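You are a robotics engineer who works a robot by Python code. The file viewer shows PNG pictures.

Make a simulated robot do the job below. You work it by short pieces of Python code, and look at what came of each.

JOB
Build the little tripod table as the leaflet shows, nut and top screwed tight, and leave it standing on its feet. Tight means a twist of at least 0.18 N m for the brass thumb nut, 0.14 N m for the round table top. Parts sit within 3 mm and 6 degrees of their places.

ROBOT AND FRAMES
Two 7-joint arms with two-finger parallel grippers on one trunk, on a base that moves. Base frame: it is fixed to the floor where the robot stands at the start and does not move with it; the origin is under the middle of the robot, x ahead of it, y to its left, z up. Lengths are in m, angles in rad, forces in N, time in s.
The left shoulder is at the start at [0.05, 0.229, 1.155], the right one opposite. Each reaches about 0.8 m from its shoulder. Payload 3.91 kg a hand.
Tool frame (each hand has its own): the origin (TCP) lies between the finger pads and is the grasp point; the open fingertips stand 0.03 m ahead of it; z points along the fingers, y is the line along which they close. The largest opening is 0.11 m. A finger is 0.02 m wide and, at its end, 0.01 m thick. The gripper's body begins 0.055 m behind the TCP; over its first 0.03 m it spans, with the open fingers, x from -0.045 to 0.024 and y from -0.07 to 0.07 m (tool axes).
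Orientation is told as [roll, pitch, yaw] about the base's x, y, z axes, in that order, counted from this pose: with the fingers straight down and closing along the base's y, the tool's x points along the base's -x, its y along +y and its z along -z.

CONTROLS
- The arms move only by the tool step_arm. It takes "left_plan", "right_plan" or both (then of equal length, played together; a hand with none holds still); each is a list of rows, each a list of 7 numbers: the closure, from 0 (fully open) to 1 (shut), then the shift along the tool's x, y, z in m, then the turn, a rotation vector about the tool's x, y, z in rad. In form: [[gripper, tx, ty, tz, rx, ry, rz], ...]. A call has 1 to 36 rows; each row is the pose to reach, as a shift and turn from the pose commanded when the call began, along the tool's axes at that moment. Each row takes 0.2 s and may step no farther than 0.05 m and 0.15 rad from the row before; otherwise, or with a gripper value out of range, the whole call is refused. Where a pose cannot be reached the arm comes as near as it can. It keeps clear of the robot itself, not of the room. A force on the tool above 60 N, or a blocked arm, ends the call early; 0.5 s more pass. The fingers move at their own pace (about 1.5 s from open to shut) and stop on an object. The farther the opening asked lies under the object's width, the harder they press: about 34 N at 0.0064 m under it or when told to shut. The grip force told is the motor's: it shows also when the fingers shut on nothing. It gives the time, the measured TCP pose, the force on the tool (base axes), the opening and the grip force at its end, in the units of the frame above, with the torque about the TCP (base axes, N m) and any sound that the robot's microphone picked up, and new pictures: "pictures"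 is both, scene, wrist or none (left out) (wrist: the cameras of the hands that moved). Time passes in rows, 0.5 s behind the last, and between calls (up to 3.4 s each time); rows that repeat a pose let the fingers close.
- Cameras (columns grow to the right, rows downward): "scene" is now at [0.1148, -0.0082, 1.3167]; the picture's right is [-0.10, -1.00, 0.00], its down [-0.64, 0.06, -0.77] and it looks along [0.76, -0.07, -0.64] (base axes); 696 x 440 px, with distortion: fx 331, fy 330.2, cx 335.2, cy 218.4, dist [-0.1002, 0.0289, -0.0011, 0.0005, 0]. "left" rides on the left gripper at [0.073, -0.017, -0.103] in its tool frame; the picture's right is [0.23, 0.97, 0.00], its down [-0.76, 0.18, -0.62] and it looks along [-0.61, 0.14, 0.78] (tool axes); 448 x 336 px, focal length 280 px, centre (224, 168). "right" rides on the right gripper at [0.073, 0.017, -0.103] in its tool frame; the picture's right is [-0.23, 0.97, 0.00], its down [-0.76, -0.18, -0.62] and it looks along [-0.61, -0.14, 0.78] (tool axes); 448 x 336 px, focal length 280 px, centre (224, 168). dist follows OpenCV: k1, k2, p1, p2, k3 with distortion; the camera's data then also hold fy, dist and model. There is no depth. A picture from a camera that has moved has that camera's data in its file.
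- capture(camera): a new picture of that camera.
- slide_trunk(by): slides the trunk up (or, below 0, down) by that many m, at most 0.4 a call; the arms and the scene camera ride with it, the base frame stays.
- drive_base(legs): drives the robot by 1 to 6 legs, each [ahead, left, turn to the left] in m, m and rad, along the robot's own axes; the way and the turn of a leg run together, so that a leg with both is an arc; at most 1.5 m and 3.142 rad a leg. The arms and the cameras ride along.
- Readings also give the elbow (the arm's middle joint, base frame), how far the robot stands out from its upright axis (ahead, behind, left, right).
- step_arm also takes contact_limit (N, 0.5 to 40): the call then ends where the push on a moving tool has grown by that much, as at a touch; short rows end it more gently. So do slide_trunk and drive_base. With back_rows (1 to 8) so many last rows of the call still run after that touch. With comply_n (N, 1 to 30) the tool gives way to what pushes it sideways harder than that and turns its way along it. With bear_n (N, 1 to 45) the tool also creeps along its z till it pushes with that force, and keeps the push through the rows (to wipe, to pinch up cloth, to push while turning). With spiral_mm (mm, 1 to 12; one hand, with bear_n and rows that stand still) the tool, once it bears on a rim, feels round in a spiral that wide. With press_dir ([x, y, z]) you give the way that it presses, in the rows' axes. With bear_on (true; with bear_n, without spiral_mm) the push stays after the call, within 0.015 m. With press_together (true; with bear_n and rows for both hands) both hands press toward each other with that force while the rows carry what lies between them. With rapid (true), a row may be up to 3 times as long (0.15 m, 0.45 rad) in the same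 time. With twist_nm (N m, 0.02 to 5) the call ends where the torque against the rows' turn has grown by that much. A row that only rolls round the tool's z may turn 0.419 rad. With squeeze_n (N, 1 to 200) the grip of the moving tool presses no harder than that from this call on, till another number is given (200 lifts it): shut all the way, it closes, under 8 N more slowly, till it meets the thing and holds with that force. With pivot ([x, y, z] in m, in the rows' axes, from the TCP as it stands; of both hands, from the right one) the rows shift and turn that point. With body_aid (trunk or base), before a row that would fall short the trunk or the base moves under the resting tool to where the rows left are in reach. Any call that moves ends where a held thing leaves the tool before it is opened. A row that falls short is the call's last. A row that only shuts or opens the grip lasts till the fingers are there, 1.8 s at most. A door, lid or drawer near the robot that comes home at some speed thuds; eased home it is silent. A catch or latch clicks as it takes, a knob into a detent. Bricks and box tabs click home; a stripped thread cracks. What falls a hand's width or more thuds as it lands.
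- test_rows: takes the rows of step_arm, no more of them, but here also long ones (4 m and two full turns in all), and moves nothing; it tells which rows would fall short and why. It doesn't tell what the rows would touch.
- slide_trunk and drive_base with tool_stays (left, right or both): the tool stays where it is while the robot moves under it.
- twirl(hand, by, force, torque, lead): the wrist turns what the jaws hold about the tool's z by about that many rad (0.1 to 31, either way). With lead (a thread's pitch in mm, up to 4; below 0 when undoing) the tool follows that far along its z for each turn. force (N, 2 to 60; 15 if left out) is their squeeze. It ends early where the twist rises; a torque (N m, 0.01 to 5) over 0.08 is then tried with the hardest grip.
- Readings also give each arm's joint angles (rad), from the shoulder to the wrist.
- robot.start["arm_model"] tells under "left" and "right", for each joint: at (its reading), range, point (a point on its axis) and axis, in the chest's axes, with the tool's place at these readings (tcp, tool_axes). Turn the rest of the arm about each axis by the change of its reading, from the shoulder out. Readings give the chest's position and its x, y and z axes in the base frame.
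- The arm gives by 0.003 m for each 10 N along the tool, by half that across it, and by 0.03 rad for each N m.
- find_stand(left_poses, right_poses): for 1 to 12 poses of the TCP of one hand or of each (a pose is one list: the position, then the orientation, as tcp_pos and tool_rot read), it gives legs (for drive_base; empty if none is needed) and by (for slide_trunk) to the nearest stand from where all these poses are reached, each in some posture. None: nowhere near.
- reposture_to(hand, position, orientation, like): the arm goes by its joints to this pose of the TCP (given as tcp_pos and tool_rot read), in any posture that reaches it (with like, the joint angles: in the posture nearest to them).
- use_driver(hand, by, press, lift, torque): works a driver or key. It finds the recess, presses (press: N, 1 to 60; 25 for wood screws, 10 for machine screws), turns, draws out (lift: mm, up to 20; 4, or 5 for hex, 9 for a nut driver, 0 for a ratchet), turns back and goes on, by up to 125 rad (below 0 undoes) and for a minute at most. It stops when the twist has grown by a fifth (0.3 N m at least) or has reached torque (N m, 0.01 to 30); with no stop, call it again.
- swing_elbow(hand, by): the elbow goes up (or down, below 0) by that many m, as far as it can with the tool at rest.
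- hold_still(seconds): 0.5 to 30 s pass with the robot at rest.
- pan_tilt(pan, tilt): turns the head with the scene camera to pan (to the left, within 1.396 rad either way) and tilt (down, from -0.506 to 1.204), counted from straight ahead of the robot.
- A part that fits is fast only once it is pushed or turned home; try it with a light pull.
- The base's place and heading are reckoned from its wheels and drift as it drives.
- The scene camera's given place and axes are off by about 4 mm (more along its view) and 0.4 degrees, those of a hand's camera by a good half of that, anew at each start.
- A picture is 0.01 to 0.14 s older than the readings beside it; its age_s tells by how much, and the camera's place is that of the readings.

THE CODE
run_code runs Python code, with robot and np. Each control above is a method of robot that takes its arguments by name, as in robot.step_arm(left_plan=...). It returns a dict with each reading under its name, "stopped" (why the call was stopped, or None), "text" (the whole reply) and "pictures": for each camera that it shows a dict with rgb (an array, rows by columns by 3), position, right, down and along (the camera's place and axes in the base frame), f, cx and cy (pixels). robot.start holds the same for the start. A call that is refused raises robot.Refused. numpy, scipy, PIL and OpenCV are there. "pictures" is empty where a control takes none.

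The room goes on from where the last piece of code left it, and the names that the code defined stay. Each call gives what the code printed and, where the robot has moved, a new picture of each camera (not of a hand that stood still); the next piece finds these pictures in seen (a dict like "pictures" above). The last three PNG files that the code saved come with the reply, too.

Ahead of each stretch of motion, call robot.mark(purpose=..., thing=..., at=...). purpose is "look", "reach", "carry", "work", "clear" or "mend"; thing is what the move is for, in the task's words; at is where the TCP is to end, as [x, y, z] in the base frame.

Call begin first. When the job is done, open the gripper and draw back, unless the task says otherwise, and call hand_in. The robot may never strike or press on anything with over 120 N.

Request:
begin()

```text
The code runs in /workdir/runs/start0.
time_s: 0.0
left_tcp_pos: [0.5017, 0.19, 1.0965]
left_tool_rot: [0.0, 0.0, 0.0]
left_wrist_force: [0.0, -0.9, -1.1]
left_ft_torque: [0.05, 0.01, 0.0]
left_width: 0.1098
left_grasp_force: 0.0
left_joint angles: [1.815, 0.658, -1.513, 1.51, -1.388, 1.787, -2.262]
left_elbow: [0.3012, 0.4025, 1.2181]
right_tcp_pos: [0.3373, -0.1046, 1.0899]
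right_tool_rot: [0.002, 0.0, 0.0]
right_wrist_force: [-0.4, -0.1, -0.2]
right_ft_torque: [-0.01, 0.01, -0.03]
right_width: 0.11
right_grasp_force: 0.1
right_joint angles: [1.511, 0.548, -1.052, 2.11, -1.353, 2.011, -1.543]
right_elbow: [0.3247, -0.3761, 1.1487]
trunk travel left (down, up): [-0.375, 0.128]
robot x, y, heading: [0.0057, -0.0005, -0.0]
stands out: [0.549, 0.295, 0.467, 0.444]
chest position: [-0.0002, 0.0002, 1.1556]
chest axes: [[1.0, 0.0, 0.0], [0.0, 1.0, 0.0], [0.0, 0.0, 1.0]]
head pan, tilt: [-0.096, 0.7]
at 0 s; pictures: scene, right, left
```

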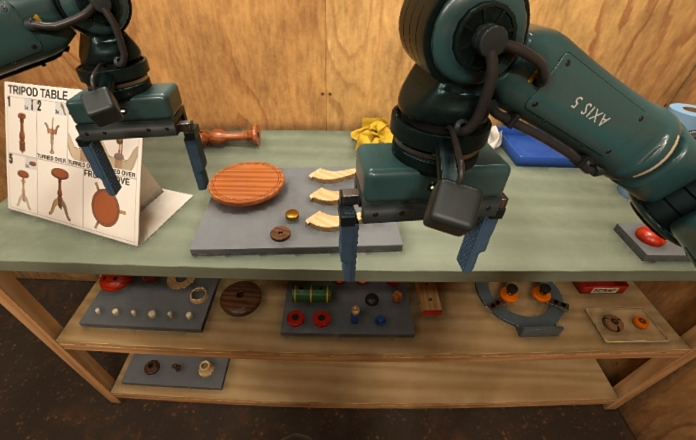

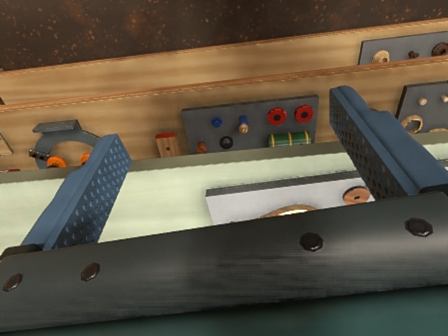

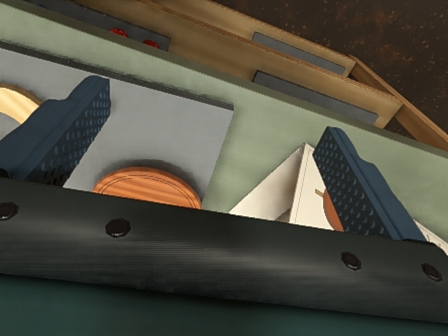

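```python
import numpy as np, cv2
from PIL import Image
s=robot.start
print(s.keys())
for k,v in s.items():
    if k not in('pictures',): print(k,v)
for c,p in s['pictures'].items():
    print(c,{k:v for k,v in p.items() if k!='rgb'})
def crop(p,box,sc,name):
    im=Image.fromarray(p['rgb']).crop(box)
    im=im.resize((im.width*sc,im.height*sc),Image.LANCZOS); im.save(name)
p=s['pictures']['scene']
crop(p,(0,70,200,260),5,'a.png')
crop(p,(180,110,420,270),5,'b.png')
```

```text
dict_keys(['stopped', 'text', 'time_s', 'left_tcp_pos', 'left_tool_rot', 'left_wrist_force', 'left_ft_torque', 'left_width', 'left_grasp_force', 'left_joint angles', 'left_elbow', 'right_tcp_pos', 'right_tool_rot', 'right_wrist_force', 'right_ft_torque', 'right_width', 'right_grasp_force', 'right_joint angles', 'right_elbow', 'trunk travel left (down, up)', 'robot x, y, heading', 'stands out', 'chest position', 'chest axes', 'head pan, tilt', 'pictures', 'arm_model'])
stopped None
text time_s: 0.0
left_tcp_pos: [0.5017, 0.19, 1.0965]
left_tool_rot: [0.0, 0.0, 0.0]
left_wrist_force: [0.0, -0.9, -1.1]
left_ft_torque: [0.05, 0.01, 0.0]
left_width: 0.1098
left_grasp_force: 0.0
left_joint angles: [1.815, 0.658, -1.513, 1.51, -1.388, 1.787, -2.262]
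left_elbow: [0.3012, 0.4025, 1.2181]
right_tcp_pos: [0.3373, -0.1046, 1.0899]
right_tool_rot: [0.002, 0.0, 0.0]
right_wrist_force: [-0.4, -0.1, -0.2]
right_ft_torque: [-0.01, 0.01, -0.03]
right_width: 0.11
right_grasp_force: 0.1
right_joint angles: [1.511, 0.548, -1.052, 2.11, -1.353, 2.011, -1.543]
right_elbow: [0.3247, -0.3761, 1.1487]
trunk travel left (down, up): [-0.375, 0.128]
robot x, y, heading: [0.0057, -0.0005, -0.0]
stands out: [0.549, 0.295, 0.467, 0.444]
chest position: [-0.0002, 0.0002, 1.1556]
chest axes: [[1.0, 0.0, 0.0], [0.0, 1.0, 0.0], [0.0, 0.0, 1.0]]
head pan, tilt: [-0.096, 0.7]
time_s 0.0
left_tcp_pos [0.5017, 0.19, 1.0965]
left_tool_rot [0.0, 0.0, 0.0]
left_wrist_force [0.0, -0.9, -1.1]
left_ft_torque [0.05, 0.01, 0.0]
left_width 0.1098
left_grasp_force 0.0
left_joint angles [1.815, 0.658, -1.513, 1.51, -1.388, 1.787, -2.262]
left_elbow [0.3012, 0.4025, 1.2181]
right_tcp_pos [0.3373, -0.1046, 1.0899]
right_tool_rot [0.002, 0.0, 0.0]
right_wrist_force [-0.4, -0.1, -0.2]
right_ft_torque [-0.01, 0.01, -0.03]
right_width 0.11
right_grasp_force 0.1
right_joint angles [1.511, 0.548, -1.052, 2.11, -1.353, 2.011, -1.543]
right_elbow [0.3247, -0.3761, 1.1487]
trunk travel left (down, up) [-0.375, 0.128]
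robot x, y, heading [0.0057, -0.0005, -0.0]
stands out [0.549, 0.295, 0.467, 0.444]
chest position [-0.0002, 0.0002, 1.1556]
chest axes [[1.0, 0.0, 0.0], [0.0, 1.0, 0.0], [0.0, 0.0, 1.0]]
head pan, tilt [-0.096, 0.7]
arm_model {'left': {'at': [1.81427, 0.65729, -1.51303, 1.51023, -1.38684, 1.78669, -2.2623], 'range': [[-1.15192, 2.96706], [-0.40143, 2.56563], [-2.56563, 2.56563], [0.03491, 2.51327], [-2.86234, 2.86234], [-2.00713, 2.00713], [-3.00197, 3.00197]], 'point': [[0.05, 0.1646, 0.0], [0.05, 0.229, 0.0], [0.1215, 0.2858, 0.0178], [0.2997, 0.4026, 0.0632], [0.3742, 0.3436, 0.0874], [0.5014, 0.1902, 0.1311], [0.5014, 0.1901, 0.0761]], 'axis': [[0.0, -1.0, 0.0], [-0.2412, 0.0, 0.9705], [-0.7683, -0.6109, -0.1909], [0.275, -0.0457, -0.9604], [-0.6235, 0.7519, -0.2143], [0.7698, 0.6382, -0.0004], [0.0002, 0.0004, 1.0]], 'slides': [False, False, False, False, False, False, False], 'tcp': [0.5014, 0.1901, -0.0589], 'tool_axes': [[-1.0, -0.0008, 0.0002], [-0.0008, 1.0, -0.0004], [-0.0002, -0.0004, -1.0]]}, 'right': {'at': [1.51111, 0.54751, -1.05296, 2.10923, -1.3528, 2.00992, -1.54357], 'range': [[-1.15192, 2.96706], [-0.40143, 2.56563], [-2.56563, 2.56563], [0.03491, 2.51327], [-2.86234, 2.86234], [-2.00713, 2.00713], [-3.00197, 3.00197]], 'point': [[0.05, -0.1646, 0.0], [0.05, -0.229, 0.0], [0.1293, -0.2774, -0.0047], [0.3238, -0.3755, -0.0064], [0.3411, -0.2901, 0.0385], [0.3362, -0.1057, 0.1256], [0.3362, -0.1056, 0.0706]], 'axis': [[0.0, -1.0, 0.0], [-0.0596, 0.0, -0.9982], [0.8523, -0.5206, -0.0509], [-0.2055, -0.4226, 0.8827], [-0.0241, 0.9039, 0.4272], [-0.9996, -0.0265, -0.0003], [0.0003, 0.0022, -1.0]], 'slides': [False, False, False, False, False, False, False], 'tcp': [0.3362, -0.1053, -0.0644], 'tool_axes': [[-1.0, 0.0007, -0.0003], [0.0007, 1.0, 0.0022], [0.0003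, 0.0022, -1.0]]}}
scene {'position': array([ 0.1148, -0.0082,  1.3167]), 'right': array([-0.0953, -0.9954,  0.    ]), 'down': array([-0.6411,  0.0614, -0.765 ]), 'along': array([ 0.7616, -0.0729, -0.644 ]), 'f': 331.0, 'cx': 335.2, 'cy': 218.4, 'fy': 330.2, 'dist': array([-0.1002,  0.0289, -0.0011,  0.0005,  0.    ]), 'model': 'radial', 'age_s': 0.028}
right {'position': array([ 0.2632, -0.0889,  1.191 ]), 'right': array([0.228 , 0.9737, 0.0023]), 'down': array([ 0.7606, -0.1796,  0.6239]), 'along': array([ 0.6078, -0.1405, -0.7815]), 'f': 280.4, 'cx': 224.0, 'cy': 168.0, 'age_s': 0.029}
left {'position': array([0.4273, 0.1728, 1.1987]), 'right': array([-2.291e-01,  9.734e-01, -4.000e-04]), 'down': array([0.761 , 0.1793, 0.6236]), 'along': array([ 0.6071,  0.1425, -0.7818]), 'f': 280.4, 'cx': 224.0, 'cy': 168.0, 'age_s': 0.031}
at 0 s; pictures: a.png, b.png
```

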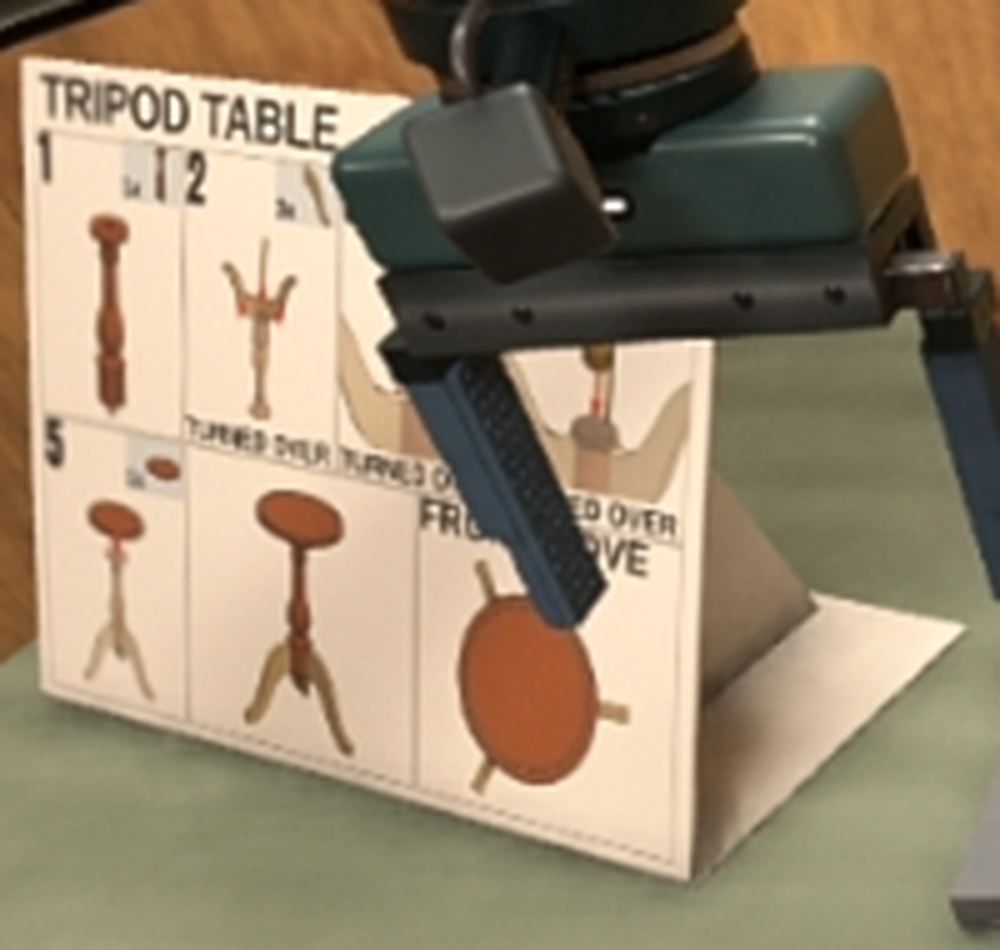

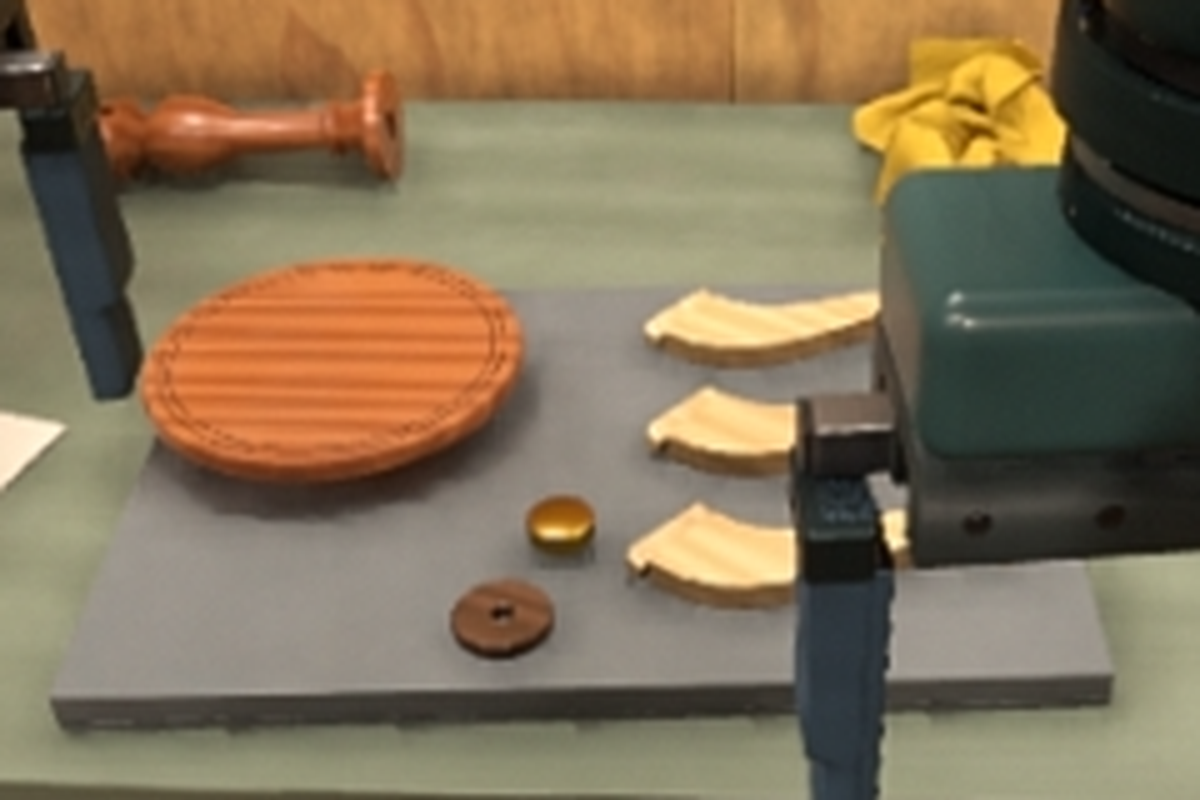

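```python
from scipy.spatial.transform import Rotation as Rot
def K(p): return np.array([[p['f'],0,p['cx']],[0,p.get('fy',p['f']),p['cy']],[0,0,1.]])
def Rc(p): return np.array([p['right'],p['down'],p['along']]).T
def ray(p,u,v):
    d=np.array(p.get('dist',np.zeros(5)),float)
    x=cv2.undistortPointsIter(np.array([[[u,v]]],float),K(p),d,None,None,(3,100,1e-9))[0,0]
    r=Rc(p)@np.array([x[0],x[1],1]); return np.array(p['position'],float),r/np.linalg.norm(r)
def onz(p,u,v,z):
    o,r=ray(p,u,v); return o+r*(z-o[2])/r[2]
def proj(p,X):
    X=np.atleast_2d(X).astype(float); c=(X-p['position'])@Rc(p)
    uv,_=cv2.projectPoints(c,np.zeros(3),np.zeros(3),K(p),np.array(p.get('dist',np.zeros(5)),float)); return uv[:,0]
def tri(obs):
    A=np.zeros((3,3));b=np.zeros(3);L=[]
    for p,u,v in obs:
        o,r=ray(p,u,v);M=np.eye(3)-np.outer(r,r);A+=M;b+=M@o;L.append((o,M))
    X=np.linalg.solve(A,b); return X,[round(float(np.linalg.norm(M@(X-o))),4) for o,M in L]
def zoom(p,box,sc,name,grid=10):
    x0,y0,x1,y1=box
    im=cv2.resize(np.ascontiguousarray(p['rgb'][y0:y1,x0:x1]),None,fx=sc,fy=sc,interpolation=cv2.INTER_CUBIC)
    if grid:
        for x in range((x0//grid+1)*grid,x1,grid):
            X=int((x-x0+.5)*sc);cv2.line(im,(X,0),(X,8),(255,255,255),1)
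            if x%(2*grid)==0: cv2.putText(im,str(x),(X-12,22),0,.42,(0,255,255),1)
        for y in range((y0//grid+1)*grid,y1,grid):
            Y=int((y-y0+.5)*sc);cv2.line(im,(0,Y),(8,Y),(255,255,255),1)
            if y%(2*grid)==0: cv2.putText(im,str(y),(10,Y+4),0,.42,(0,255,255),1)
    Image.fromarray(im).save(name); return im
P0=s['pictures']
zoom(P0['right'],(180,150,400,240),5,'a.png')
zoom(P0['left'],(0,40,330,230),4,'b.png')
print(tri([(P0['scene'],280.5,233.5),(P0['right'],356,195)]))
print(tri([(P0['scene'],402,245),(P0['right'],206,197)]))
print(tri([(P0['scene'],190.5,249),(P0['left'],233,110)]))
```

```text
(array([0.65156848, 0.05977418, 0.83273688]), [0.0025, 0.0025])
(array([ 0.69306252, -0.23234917,  0.7287216 ]), [0.0026, 0.0026])
(array([0.58665602, 0.22638365, 0.86487385]), [0.0044, 0.0044])
at 0 s; pictures: a.png, b.png
```

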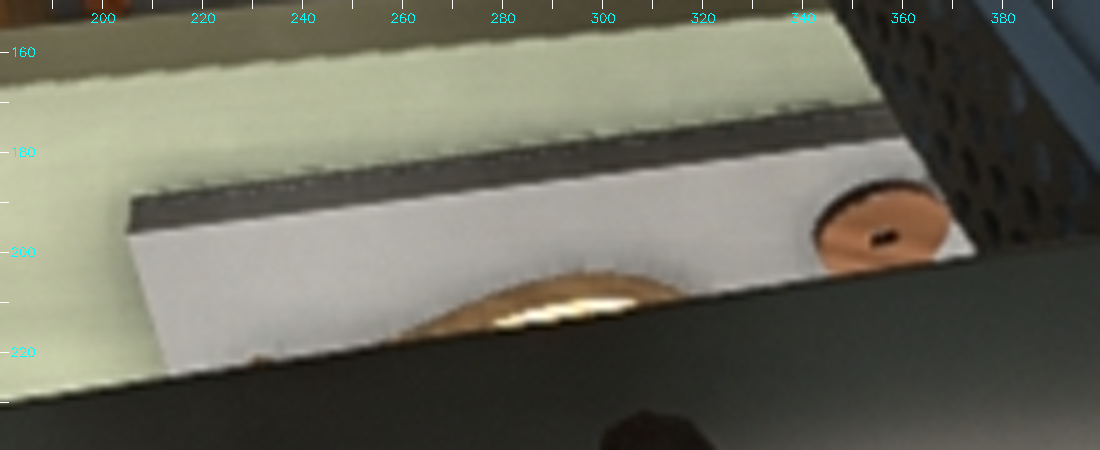

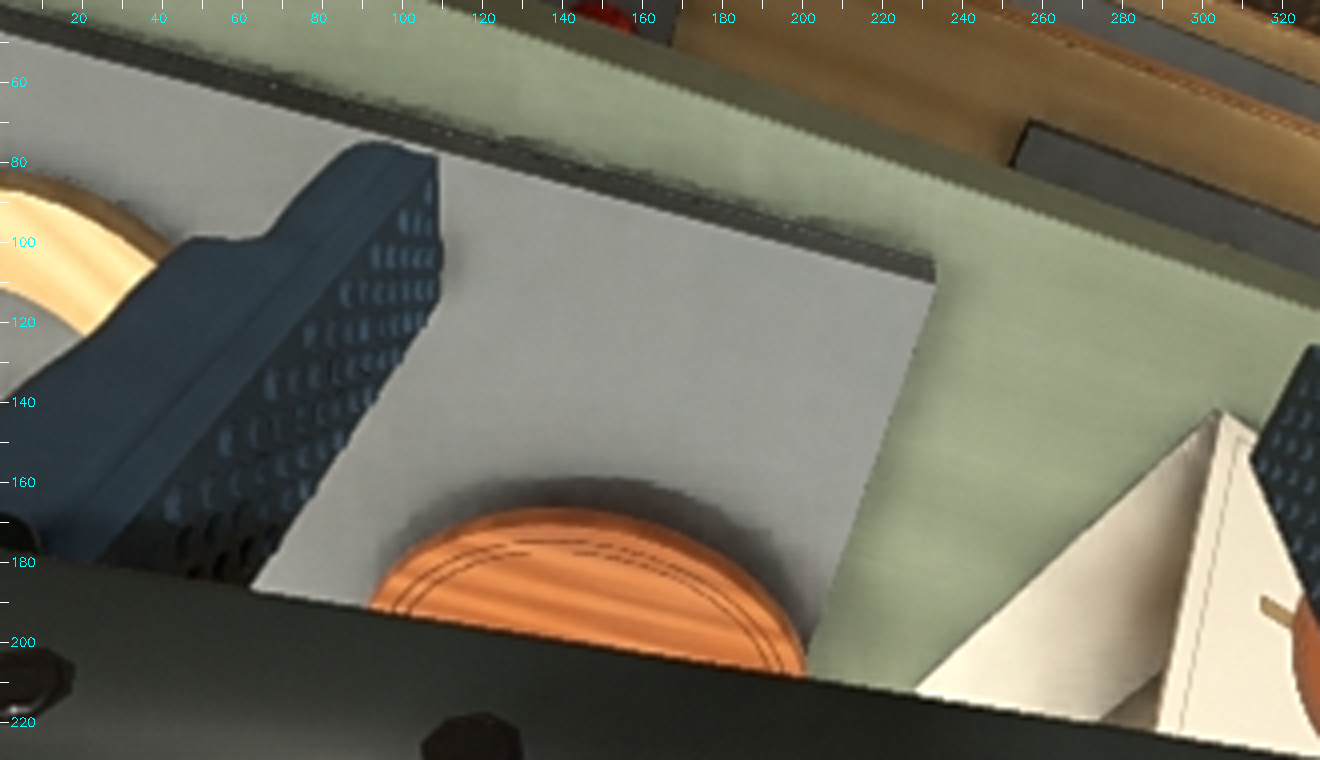

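```python
from scipy.spatial.transform import Slerp
R0=np.diag([-1.,1,-1])
def RM(rpy): return Rot.from_euler('xyz',rpy).as_matrix()@R0
def RPY(R): return Rot.from_matrix(R@R0.T).as_euler('xyz')
ST=dict(robot.start); GR={'left':0.,'right':0.}
def upd(r):
    global ST
    ST.update({k:v for k,v in r.items() if k!='pictures'}); return r
def pose(h): return np.array(ST[h+'_tcp_pos'],float),RM(ST[h+'_tool_rot'])
def clo(w): return float(np.clip(1-w/0.11,0,1))
def path(h,wps,vs=0.035,ws=0.11,n=None,g=None,gfrac=(0,1)):
    # wps: list of (pos,R); returns list of (grip,pos,R), eased
    p0,Ra=pose(h); Ps=[p0]+[np.array(w[0],float) for w in wps]; Rs=[Ra]
    for w in wps: Rs.append(Rs[-1] if w[1] is None else w[1])
    c=[0]
    for i in range(1,len(Ps)):
        c.append(c[-1]+max(np.linalg.norm(Ps[i]-Ps[i-1])/vs,Rot.from_matrix(Rs[i-1].T@Rs[i]).magnitude()/ws,1e-6))
    c=np.array(c); N=n or max(2,int(np.ceil(c[-1]*1.0))+1)
    t=np.linspace(0,1,N+1)[1:]; a=0.2
    v=1/(1-a); e=np.where(t<a,v*t*t/(2*a),np.where(t>1-a,1-v*(1-t)**2/(2*a),v*(t-a/2)))
    u=np.clip(e*c[-1],0,c[-1]); sl=Slerp(c,Rot.from_matrix(np.array(Rs)))
    g0=GR[h]; g1=g0 if g is None else g; out=[]
    for ti,ui in zip(t,u):
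        f=np.clip((ti-gfrac[0])/max(gfrac[1]-gfrac[0],1e-6),0,1)
        out.append((g0+(g1-g0)*f,np.array([np.interp(ui,c,[p[k] for p in Ps]) for k in range(3)]),sl(ui).as_matrix()))
    return out
def rows(h,pl):
    p0,Ra=pose(h)
    return [[float(g)]+list(map(float,Ra.T@(p-p0)))+list(map(float,Rot.from_matrix(Ra.T@R).as_rotvec())) for g,p,R in pl]
def brief(r,hs=('left','right')):
    print('t',r['time_s'],'stopped:',r['stopped'])
    for h in hs:
        print(' ',h,r[h+'_tcp_pos'],r[h+'_tool_rot'],'F',r[h+'_wrist_force'],'T',r[h+'_ft_torque'],'w',r[h+'_width'],'gf',r[h+'_grasp_force'],'q',r[h+'_joint angles'])
    std=('time_s','left_','right_','trunk travel','robot x','stands out','chest','head pan')
    for l in r['text'].split('\n'):
        if not l.startswith(std): print('  >',l)
def run(left=None,right=None,**kw):
    a={}
    if left is not None: a['left_plan']=rows('left',left)
    if right is not None: a['right_plan']=rows('right',right)
    r=upd(robot.step_arm(**a,**kw))
    for h,pl in(('left',left),('right',right)):
        if pl is not None: GR[h]=pl[-1][0]
    brief(r,[h for h,pl in(('left',left),('right',right)) if pl is not None]); return r
def test(left=None,right=None):
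    a={}
    if left is not None: a['left_plan']=rows('left',left)
    if right is not None: a['right_plan']=rows('right',right)
    r=robot.test_rows(**a); print(r['text']); return r
p=P0['scene']
for nm,uv,z in[('col top',(256,135),.875),('col mid',(215,137),.87),('top',(246,182),.885),('washer',(280.5,233),.87),('nut',(292,214),.88),('leg',(320,221),.875),('edge',(350,270),.85),('back',(300,130),.85),('leaf',(139,246),.85),('leaf2',(8,208),.85)]:
    print(nm,onz(p,*uv,z).round(3))
L=path('left',[([0.50,0.19,1.20],None)],n=8)
Rr=path('right',[([0.36,-0.30,1.17],None)],n=8)
test(L,Rr)
robot.mark(purpose='look',thing='leaflet and parts',at=[0.50,0.19,1.20])
r=run(L,Rr)
```

```text
col top [1.049 0.142 0.875]
col mid [1.061 0.269 0.87 ]
top [0.778 0.139 0.885]
washer [0.608 0.054 0.87 ]
nut [0.654 0.031 0.88 ]
leg [ 0.632 -0.026  0.875]
edge [ 0.516 -0.074  0.85 ]
back [1.122 0.01  0.85 ]
leaf [0.617 0.349 0.85 ]
leaf2 [0.782 0.741 0.85 ]
every row is in reach
t 2.1 stopped: None
  left [0.4982, 0.1897, 1.1993] [0.0, 0.0, 0.0] F [-0.3, 0.4, -0.2] T [0.02, 0.0, 0.01] w 0.1098 gf 0.1 q [2.11, 0.569, -1.669, 1.319, -1.171, 1.868, -2.351]
  right [0.358, -0.3007, 1.17] [0.004, 0.0, 0.0] F [-1.0, 0.3, 0.5] T [-0.02, 0.03, 0.0] w 0.11 gf 0.0 q [2.084, 1.143, -1.485, 1.944, -1.138, 1.99, -2.236]
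  > left joints allow a turn about the tool's z of: [0.698, -5.585]
  > right joints allow a turn about the tool's z of: [5.411, -0.698]
at 2 s; pictures: scene, right, left
```

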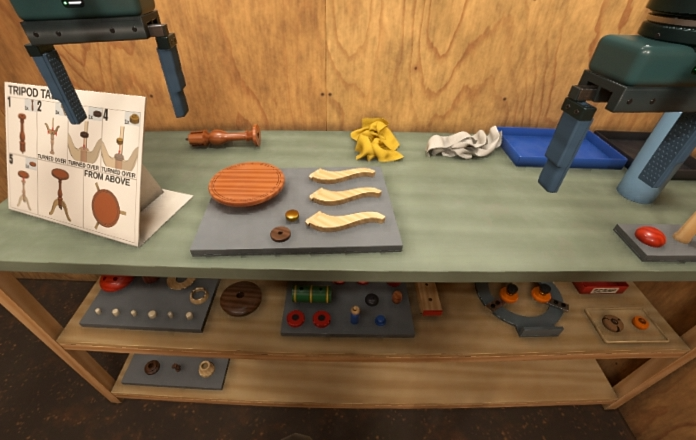

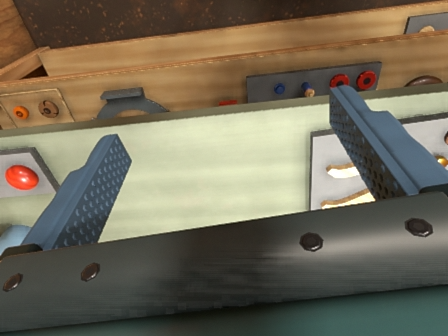

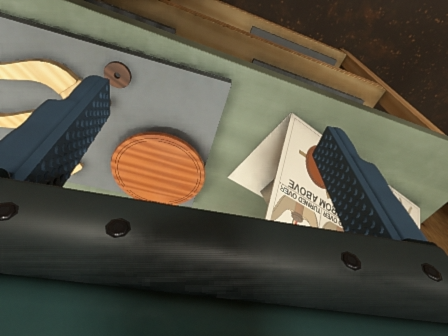

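```python
def cap(c,n=6):
    ps=[robot.capture(camera=c) for _ in range(n)]
    ps=[q['pictures'][c] if 'pictures' in q else q for q in ps]
    p=dict(ps[-1]); p['rgb']=np.mean([q['rgb'].astype(float) for q in ps],0).round().astype(np.uint8); return p
S1=cap('scene'); L1=cap('left'); R1=cap('right')
zoom(S1,(0,80,150,250),7,'a.png',0)
zoom(S1,(175,110,275,160),12,'b.png')
zoom(S1,(260,155,400,250),9,'c.png')
```

```text
at 2 s; pictures: a.png, b.png, c.png
```

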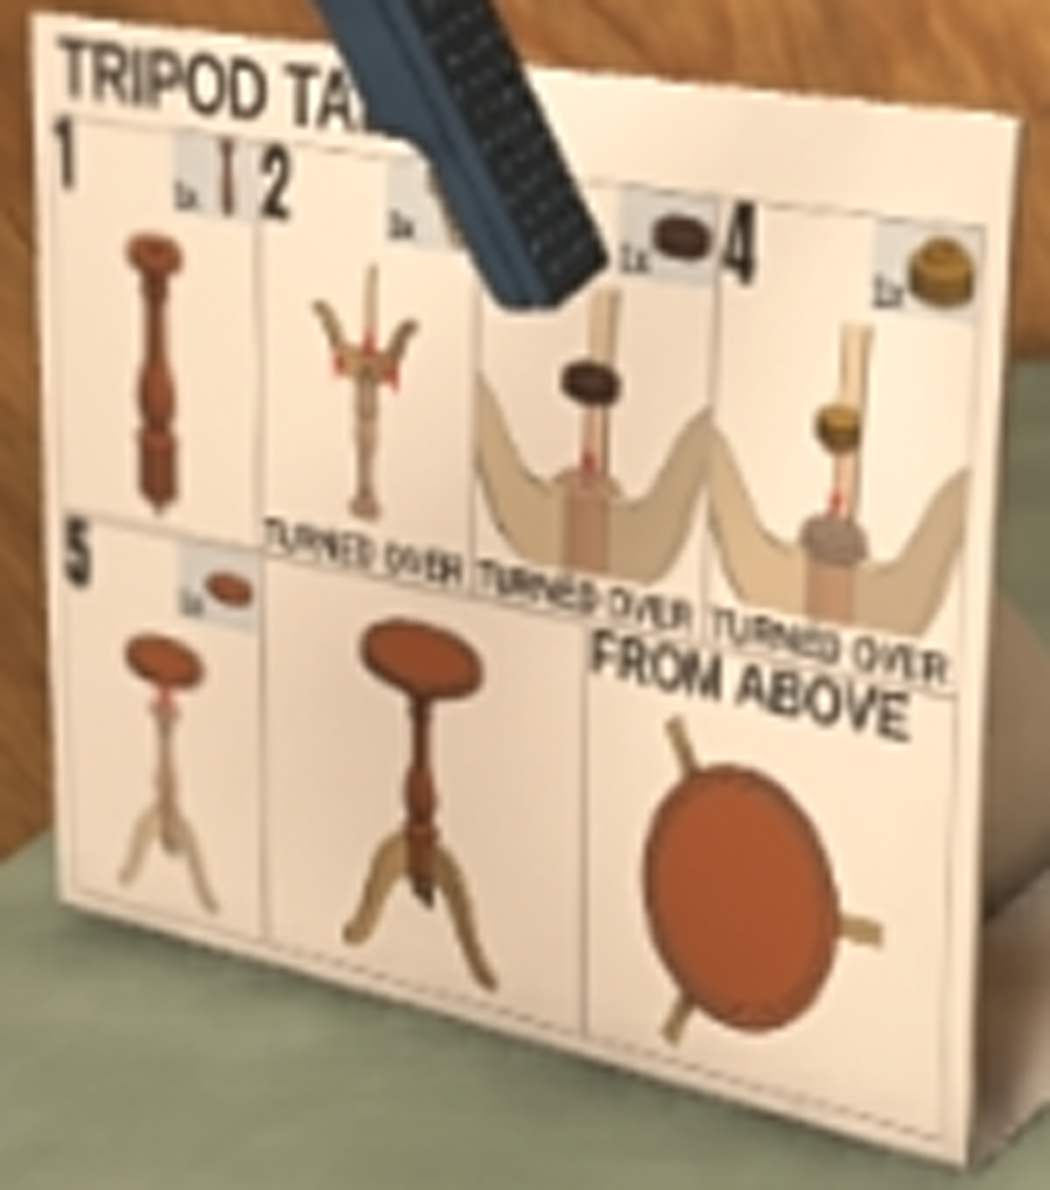

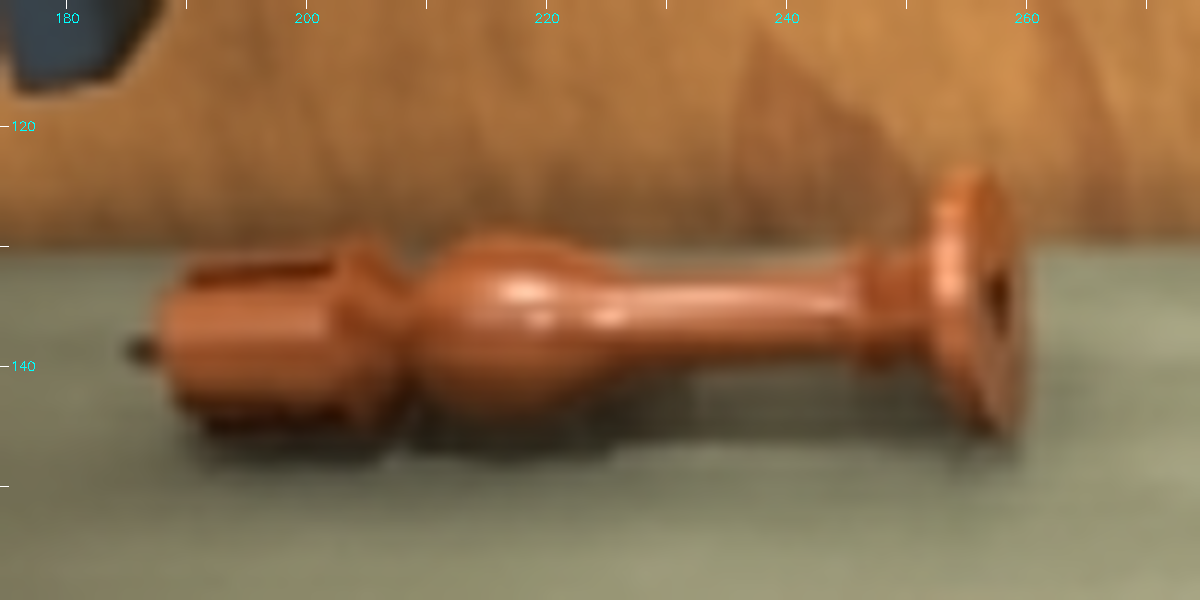

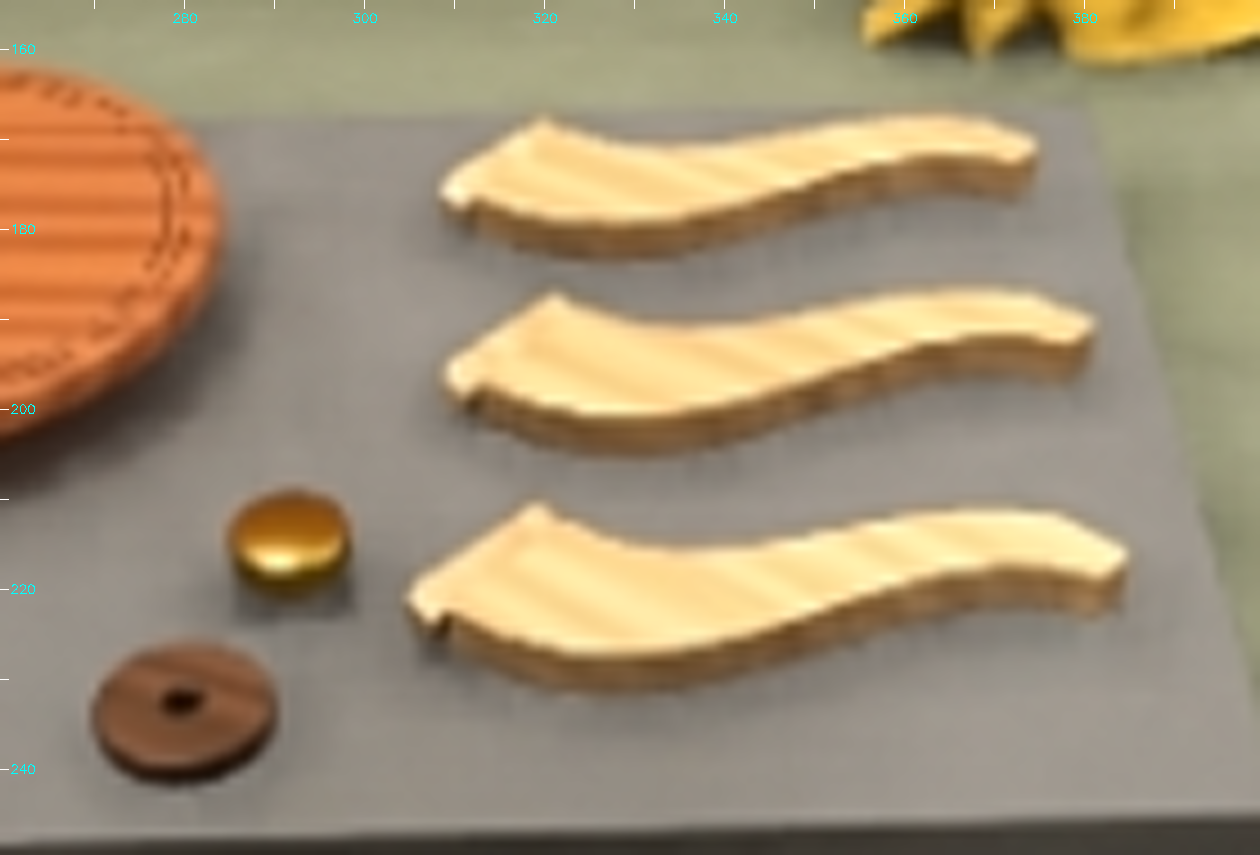

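```python
zoom(L1,(0,30,250,220),5,'a.png')
zoom(R1,(290,110,448,220),7,'b.png')
zoom(S1,(180,150,410,265),6,'c.png')
print(L1['position'],R1['position'],S1['position'])
```

```text
[0.4249 0.1735 1.3013] [ 0.2858 -0.2849  1.2722] [ 0.1149 -0.0083  1.3178]
at 2 s; pictures: a.png, b.png, c.png
```

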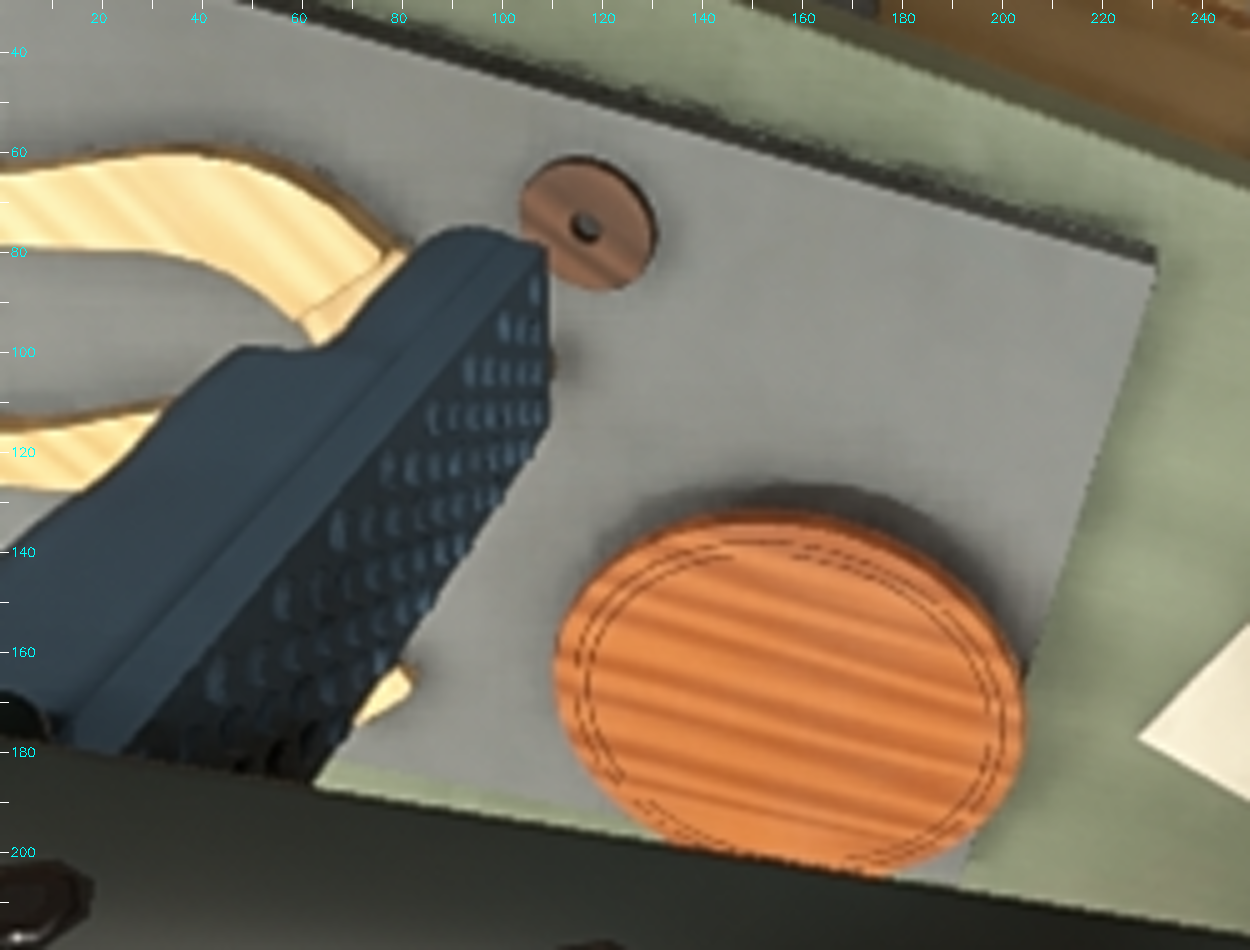

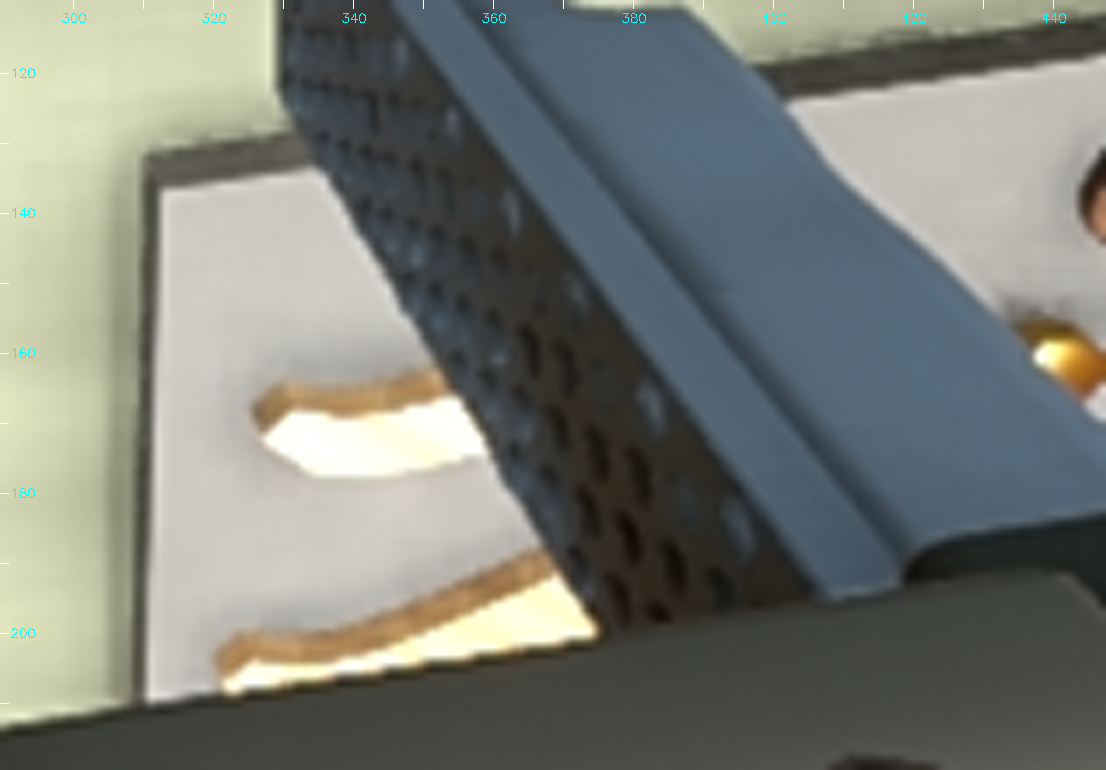

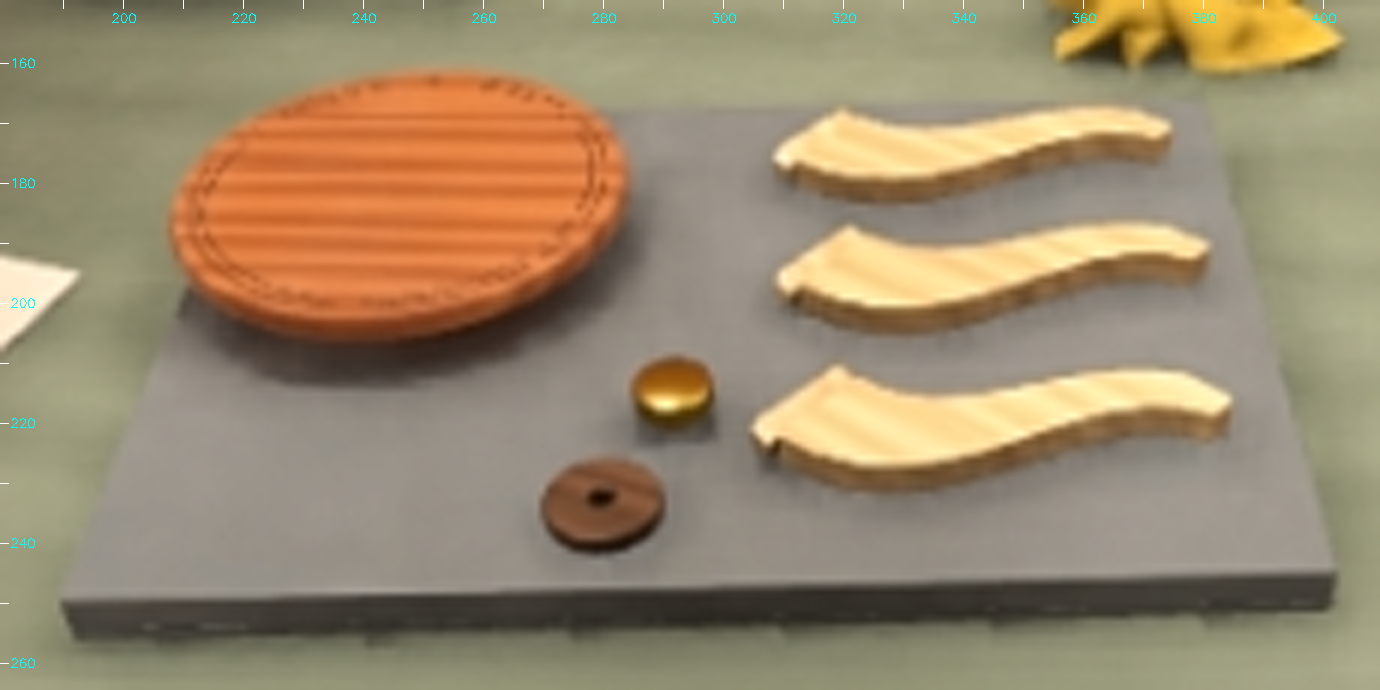

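```python
print('washer',tri([(S1,279.7,232.3),(L1,116.7,75)]))
print('matL',tri([(S1,189.8,249.6),(L1,230.8,82.7),(P0['left'],233,110)]))
print('matL bot',tri([(S1,192,256),(L1,230.5,78.5)]))
print('matR',tri([(S1,402,244.5),(R1,312.3,136.3),(P0['right'],205.5,196)]))
print('matR bot',tri([(S1,401,251),(R1,310,131.5)]))
print('leg toe',tri([(S1,384.6,216.2),(R1,326.8,171.5)]))
print('card',tri([(S1,192.7,195),(L1,227.2,177)]))
print('top c',tri([(S1,246,181.5),(L1,157.3,170)]))
def ortho(p,z,xr,yr,res,name=None,g=0.01):
    xs=np.arange(xr[1],xr[0],-res); ys=np.arange(yr[1],yr[0],-res)
    X,Y=np.meshgrid(xs,ys,indexing='ij'); P=np.stack([X.ravel(),Y.ravel(),np.full(X.size,z)],1)
    uv=proj(p,P).reshape(X.shape+(2,)).astype(np.float32)
    im=cv2.remap(np.ascontiguousarray(p['rgb']),uv[...,0],uv[...,1],cv2.INTER_CUBIC)
    for k in range(int(np.ceil(xr[0]/g)),int(xr[1]/g)+1):
        r_=int((xr[1]-k*g)/res); cv2.line(im,(0,r_),(8,r_),(255,255,255),1)
        if k%2==0: cv2.putText(im,'%.3f'%(k*g),(10,r_+4),0,.4,(0,255,255),1)
    for k in range(int(np.ceil(yr[0]/g)),int(np.floor(yr[1]/g))+1):
        c_=int((yr[1]-k*g)/res); cv2.line(im,(c_,0),(c_,8),(255,255,255),1)
        if k%2==0: cv2.putText(im,'%.3f'%(k*g),(c_-18,22),0,.4,(0,255,255),1)
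    if name: Image.fromarray(im).save(name)
    return im
ortho(S1,0.885,(0.53,0.87),(-0.2,0.25),0.0004,'a.png');
```

```text
washer (array([0.61392162, 0.05263235, 0.87198227]), [0.0045, 0.0045])
matL (array([0.58911177, 0.22668471, 0.86321962]), [0.0067, 0.0033, 0.0037])
matL bot (array([0.58919992, 0.2290644 , 0.8441524 ]), [0.0053, 0.0053])
matR (array([ 0.58058057, -0.19167839,  0.84714389]), [0.0038, 0.0016, 0.0036])
matR bot (array([ 0.58413562, -0.19031222,  0.8234943 ]), [0.0025, 0.0025])
leg toe (array([ 0.66150495, -0.16900058,  0.85531074]), [0.0018, 0.0018])
card (array([0.79212027, 0.27268065, 0.8517292 ]), [0.0055, 0.0055])
top c (array([0.76623637, 0.13244908, 0.89872887]), [0.0046, 0.0046])
at 2 s; pictures: a.png
```

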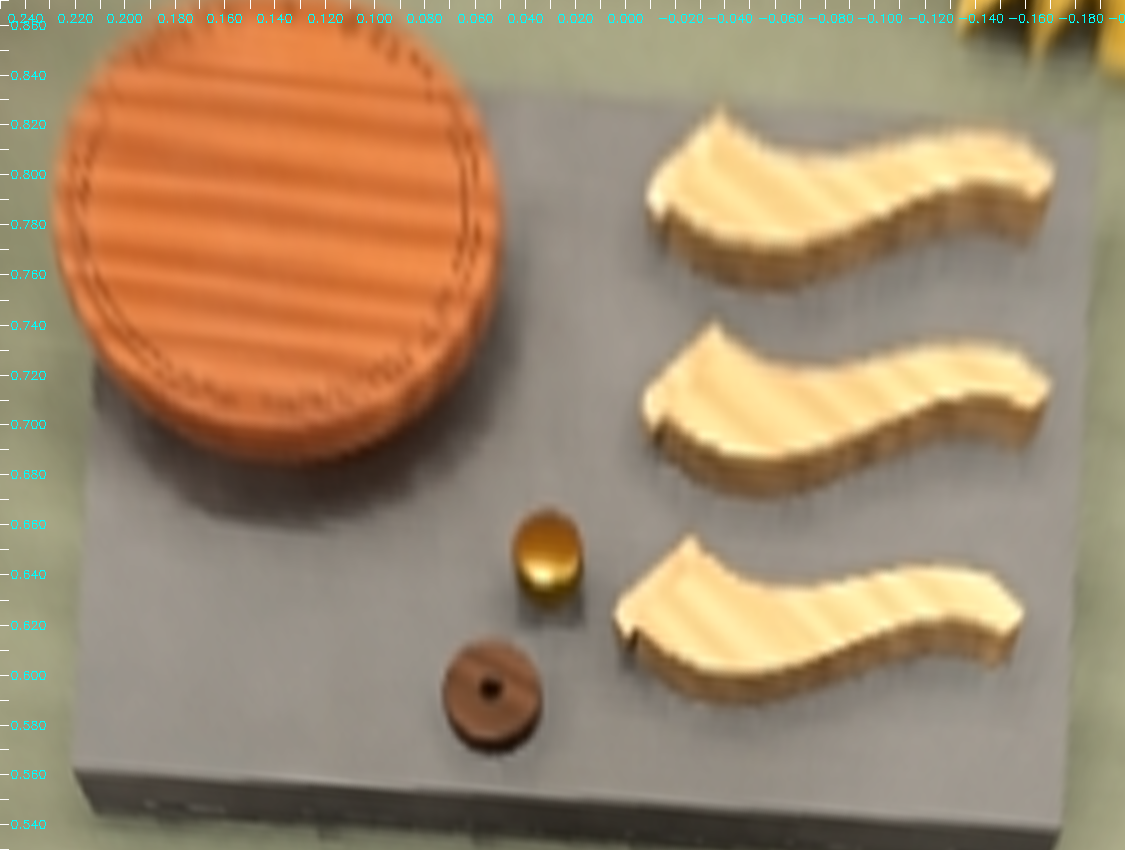

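```python
robot.mark(purpose='look',thing='room between base and bench',at=[0.50,0.19,1.20])
r=upd(robot.pan_tilt(pan=0.0,tilt=1.2)); brief(r,[])
S2=cap('scene')
print(S2['position'],S2['along'])
for tilt in (0.3,0.5,0.7):
    Rg=Rot.from_euler('y',-tilt).as_matrix()@RM([0,0,np.pi/2])
    f=robot.find_stand(left_poses=[[1.05,0.22,0.885]+list(RPY(Rg))]); print(tilt,f['text'] if f else f)
```

```text
t 3.4 stopped: None
[ 8.5800e-02 -1.0000e-04  1.2815e+00] [ 3.636e-01 -5.000e-04 -9.315e-01]
0.3 legs: [[0.3, 0.375, 0.0], [0.0, 0.0, -1.571]]
by: 0.0
0.5 legs: [[0.225, 0.15, 0.0], [0.0, 0.0, -1.047]]
by: -0.1
0.7 legs: [[0.225, 0.075, 0.0], [0.0, 0.0, -1.047]]
by: -0.1
at 3 s; pictures: scene
```

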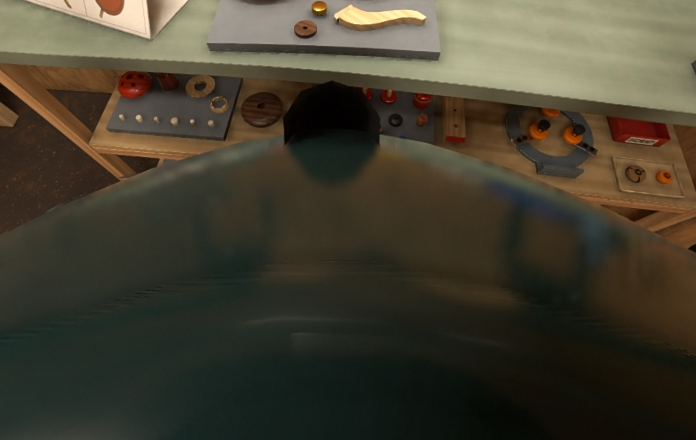

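```python
robot.mark(purpose='look',thing='room to the left, leaflet and column',at=[0.50,0.19,1.20])
r=upd(robot.pan_tilt(pan=0.75,tilt=0.65)); brief(r,[])
S3=cap('scene')
AM=robot.start['arm_model']
def fk(h,q,chest=None,axes=None):
    m=AM[h]; R=np.eye(3); t=np.zeros(3); pts=[]
    for i in range(7):
        a=np.array(m['axis'][i]); a=a/np.linalg.norm(a); p=np.array(m['point'][i]); pts.append(R@p+t)
        Ri=Rot.from_rotvec(a*(q[i]-m['at'][i])).as_matrix()
        t=R@(p-Ri@p)+t; R=R@Ri
    C=np.array(ST['chest position'] if chest is None else chest); A=np.array(ST['chest axes']).T if axes is None else axes
    return C+A@(R@np.array(m['tcp'])+t), A@R@np.array(m['tool_axes']).T, [C+A@p for p in pts]
for h in('left','right'):
    a,b,c=fk(h,ST[h+'_joint angles']); print(a.round(4),RPY(b).round(3),c[3].round(3),ST[h+'_tcp_pos'],ST[h+'_elbow'])
for nm,uv,z in[('bench edge L',(20,260),.845),('bench edge R',(680,271),.845),('legL',(116,403),0.0),('legR',(612,407),0.0),('tray',(614,225),.86),('tray2',(640,256),.86),('cyl',(640,195),.85),('rag',(378,160),.85),('rag2',(440,157),.85),('blue',(515,166),.85),('wall',(300,130),.845),('wall2',(480,128),.845)]:
    print(nm,onz(S1,*uv,z).round(3))
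```

```text
t 4.9 stopped: None
[0.4986 0.1897 1.2002] [-0.001  0.     0.003] [0.285 0.379 1.295] [0.4983, 0.1897, 1.1989] [0.2831, 0.3831, 1.293]
[ 0.3592 -0.3012  1.171 ] [ 0.002 -0.    -0.001] [ 0.178 -0.503  1.231] [0.3579, -0.3002, 1.1699] [0.1738, -0.501, 1.2299]
bench edge L [0.602 0.599 0.845]
bench edge R [ 0.444 -0.731  0.845]
legL [0.646 0.793 0.   ]
legR [ 0.44  -1.112  0.   ]
tray [ 0.573 -0.676  0.86 ]
tray2 [ 0.479 -0.659  0.86 ]
cyl [ 0.685 -0.855  0.85 ]
rag [ 0.909 -0.204  0.85 ]
rag2 [ 0.911 -0.386  0.85 ]
blue [ 0.847 -0.585  0.85 ]
wall [1.135 0.01  0.845]
wall2 [ 1.104 -0.599  0.845]
at 5 s; pictures: scene
```

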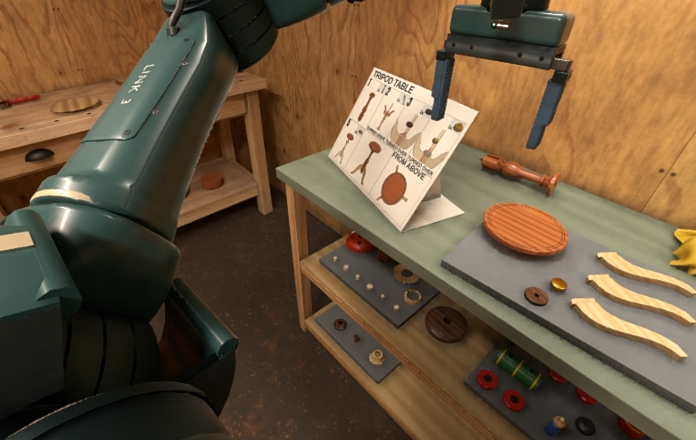

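```python
a=ortho(S1,0.845,(0.4,1.2),(-0.9,0.85),0.0015,'a.png',g=0.05)
b=ortho(S3,0.845,(0.4,1.2),(-0.3,1.0),0.0015,'b.png',g=0.05)
zoom(S3,(470,140,580,210),10,'c.png')
print(S3['position'])
print(tri([(S3,308,333),(S1,116,403)]))
```

```text
[0.0936 0.0598 1.3222]
(array([0.43917151, 0.48453347, 0.50552098]), [0.0027, 0.0027])
at 5 s; pictures: a.png, b.png, c.png
```

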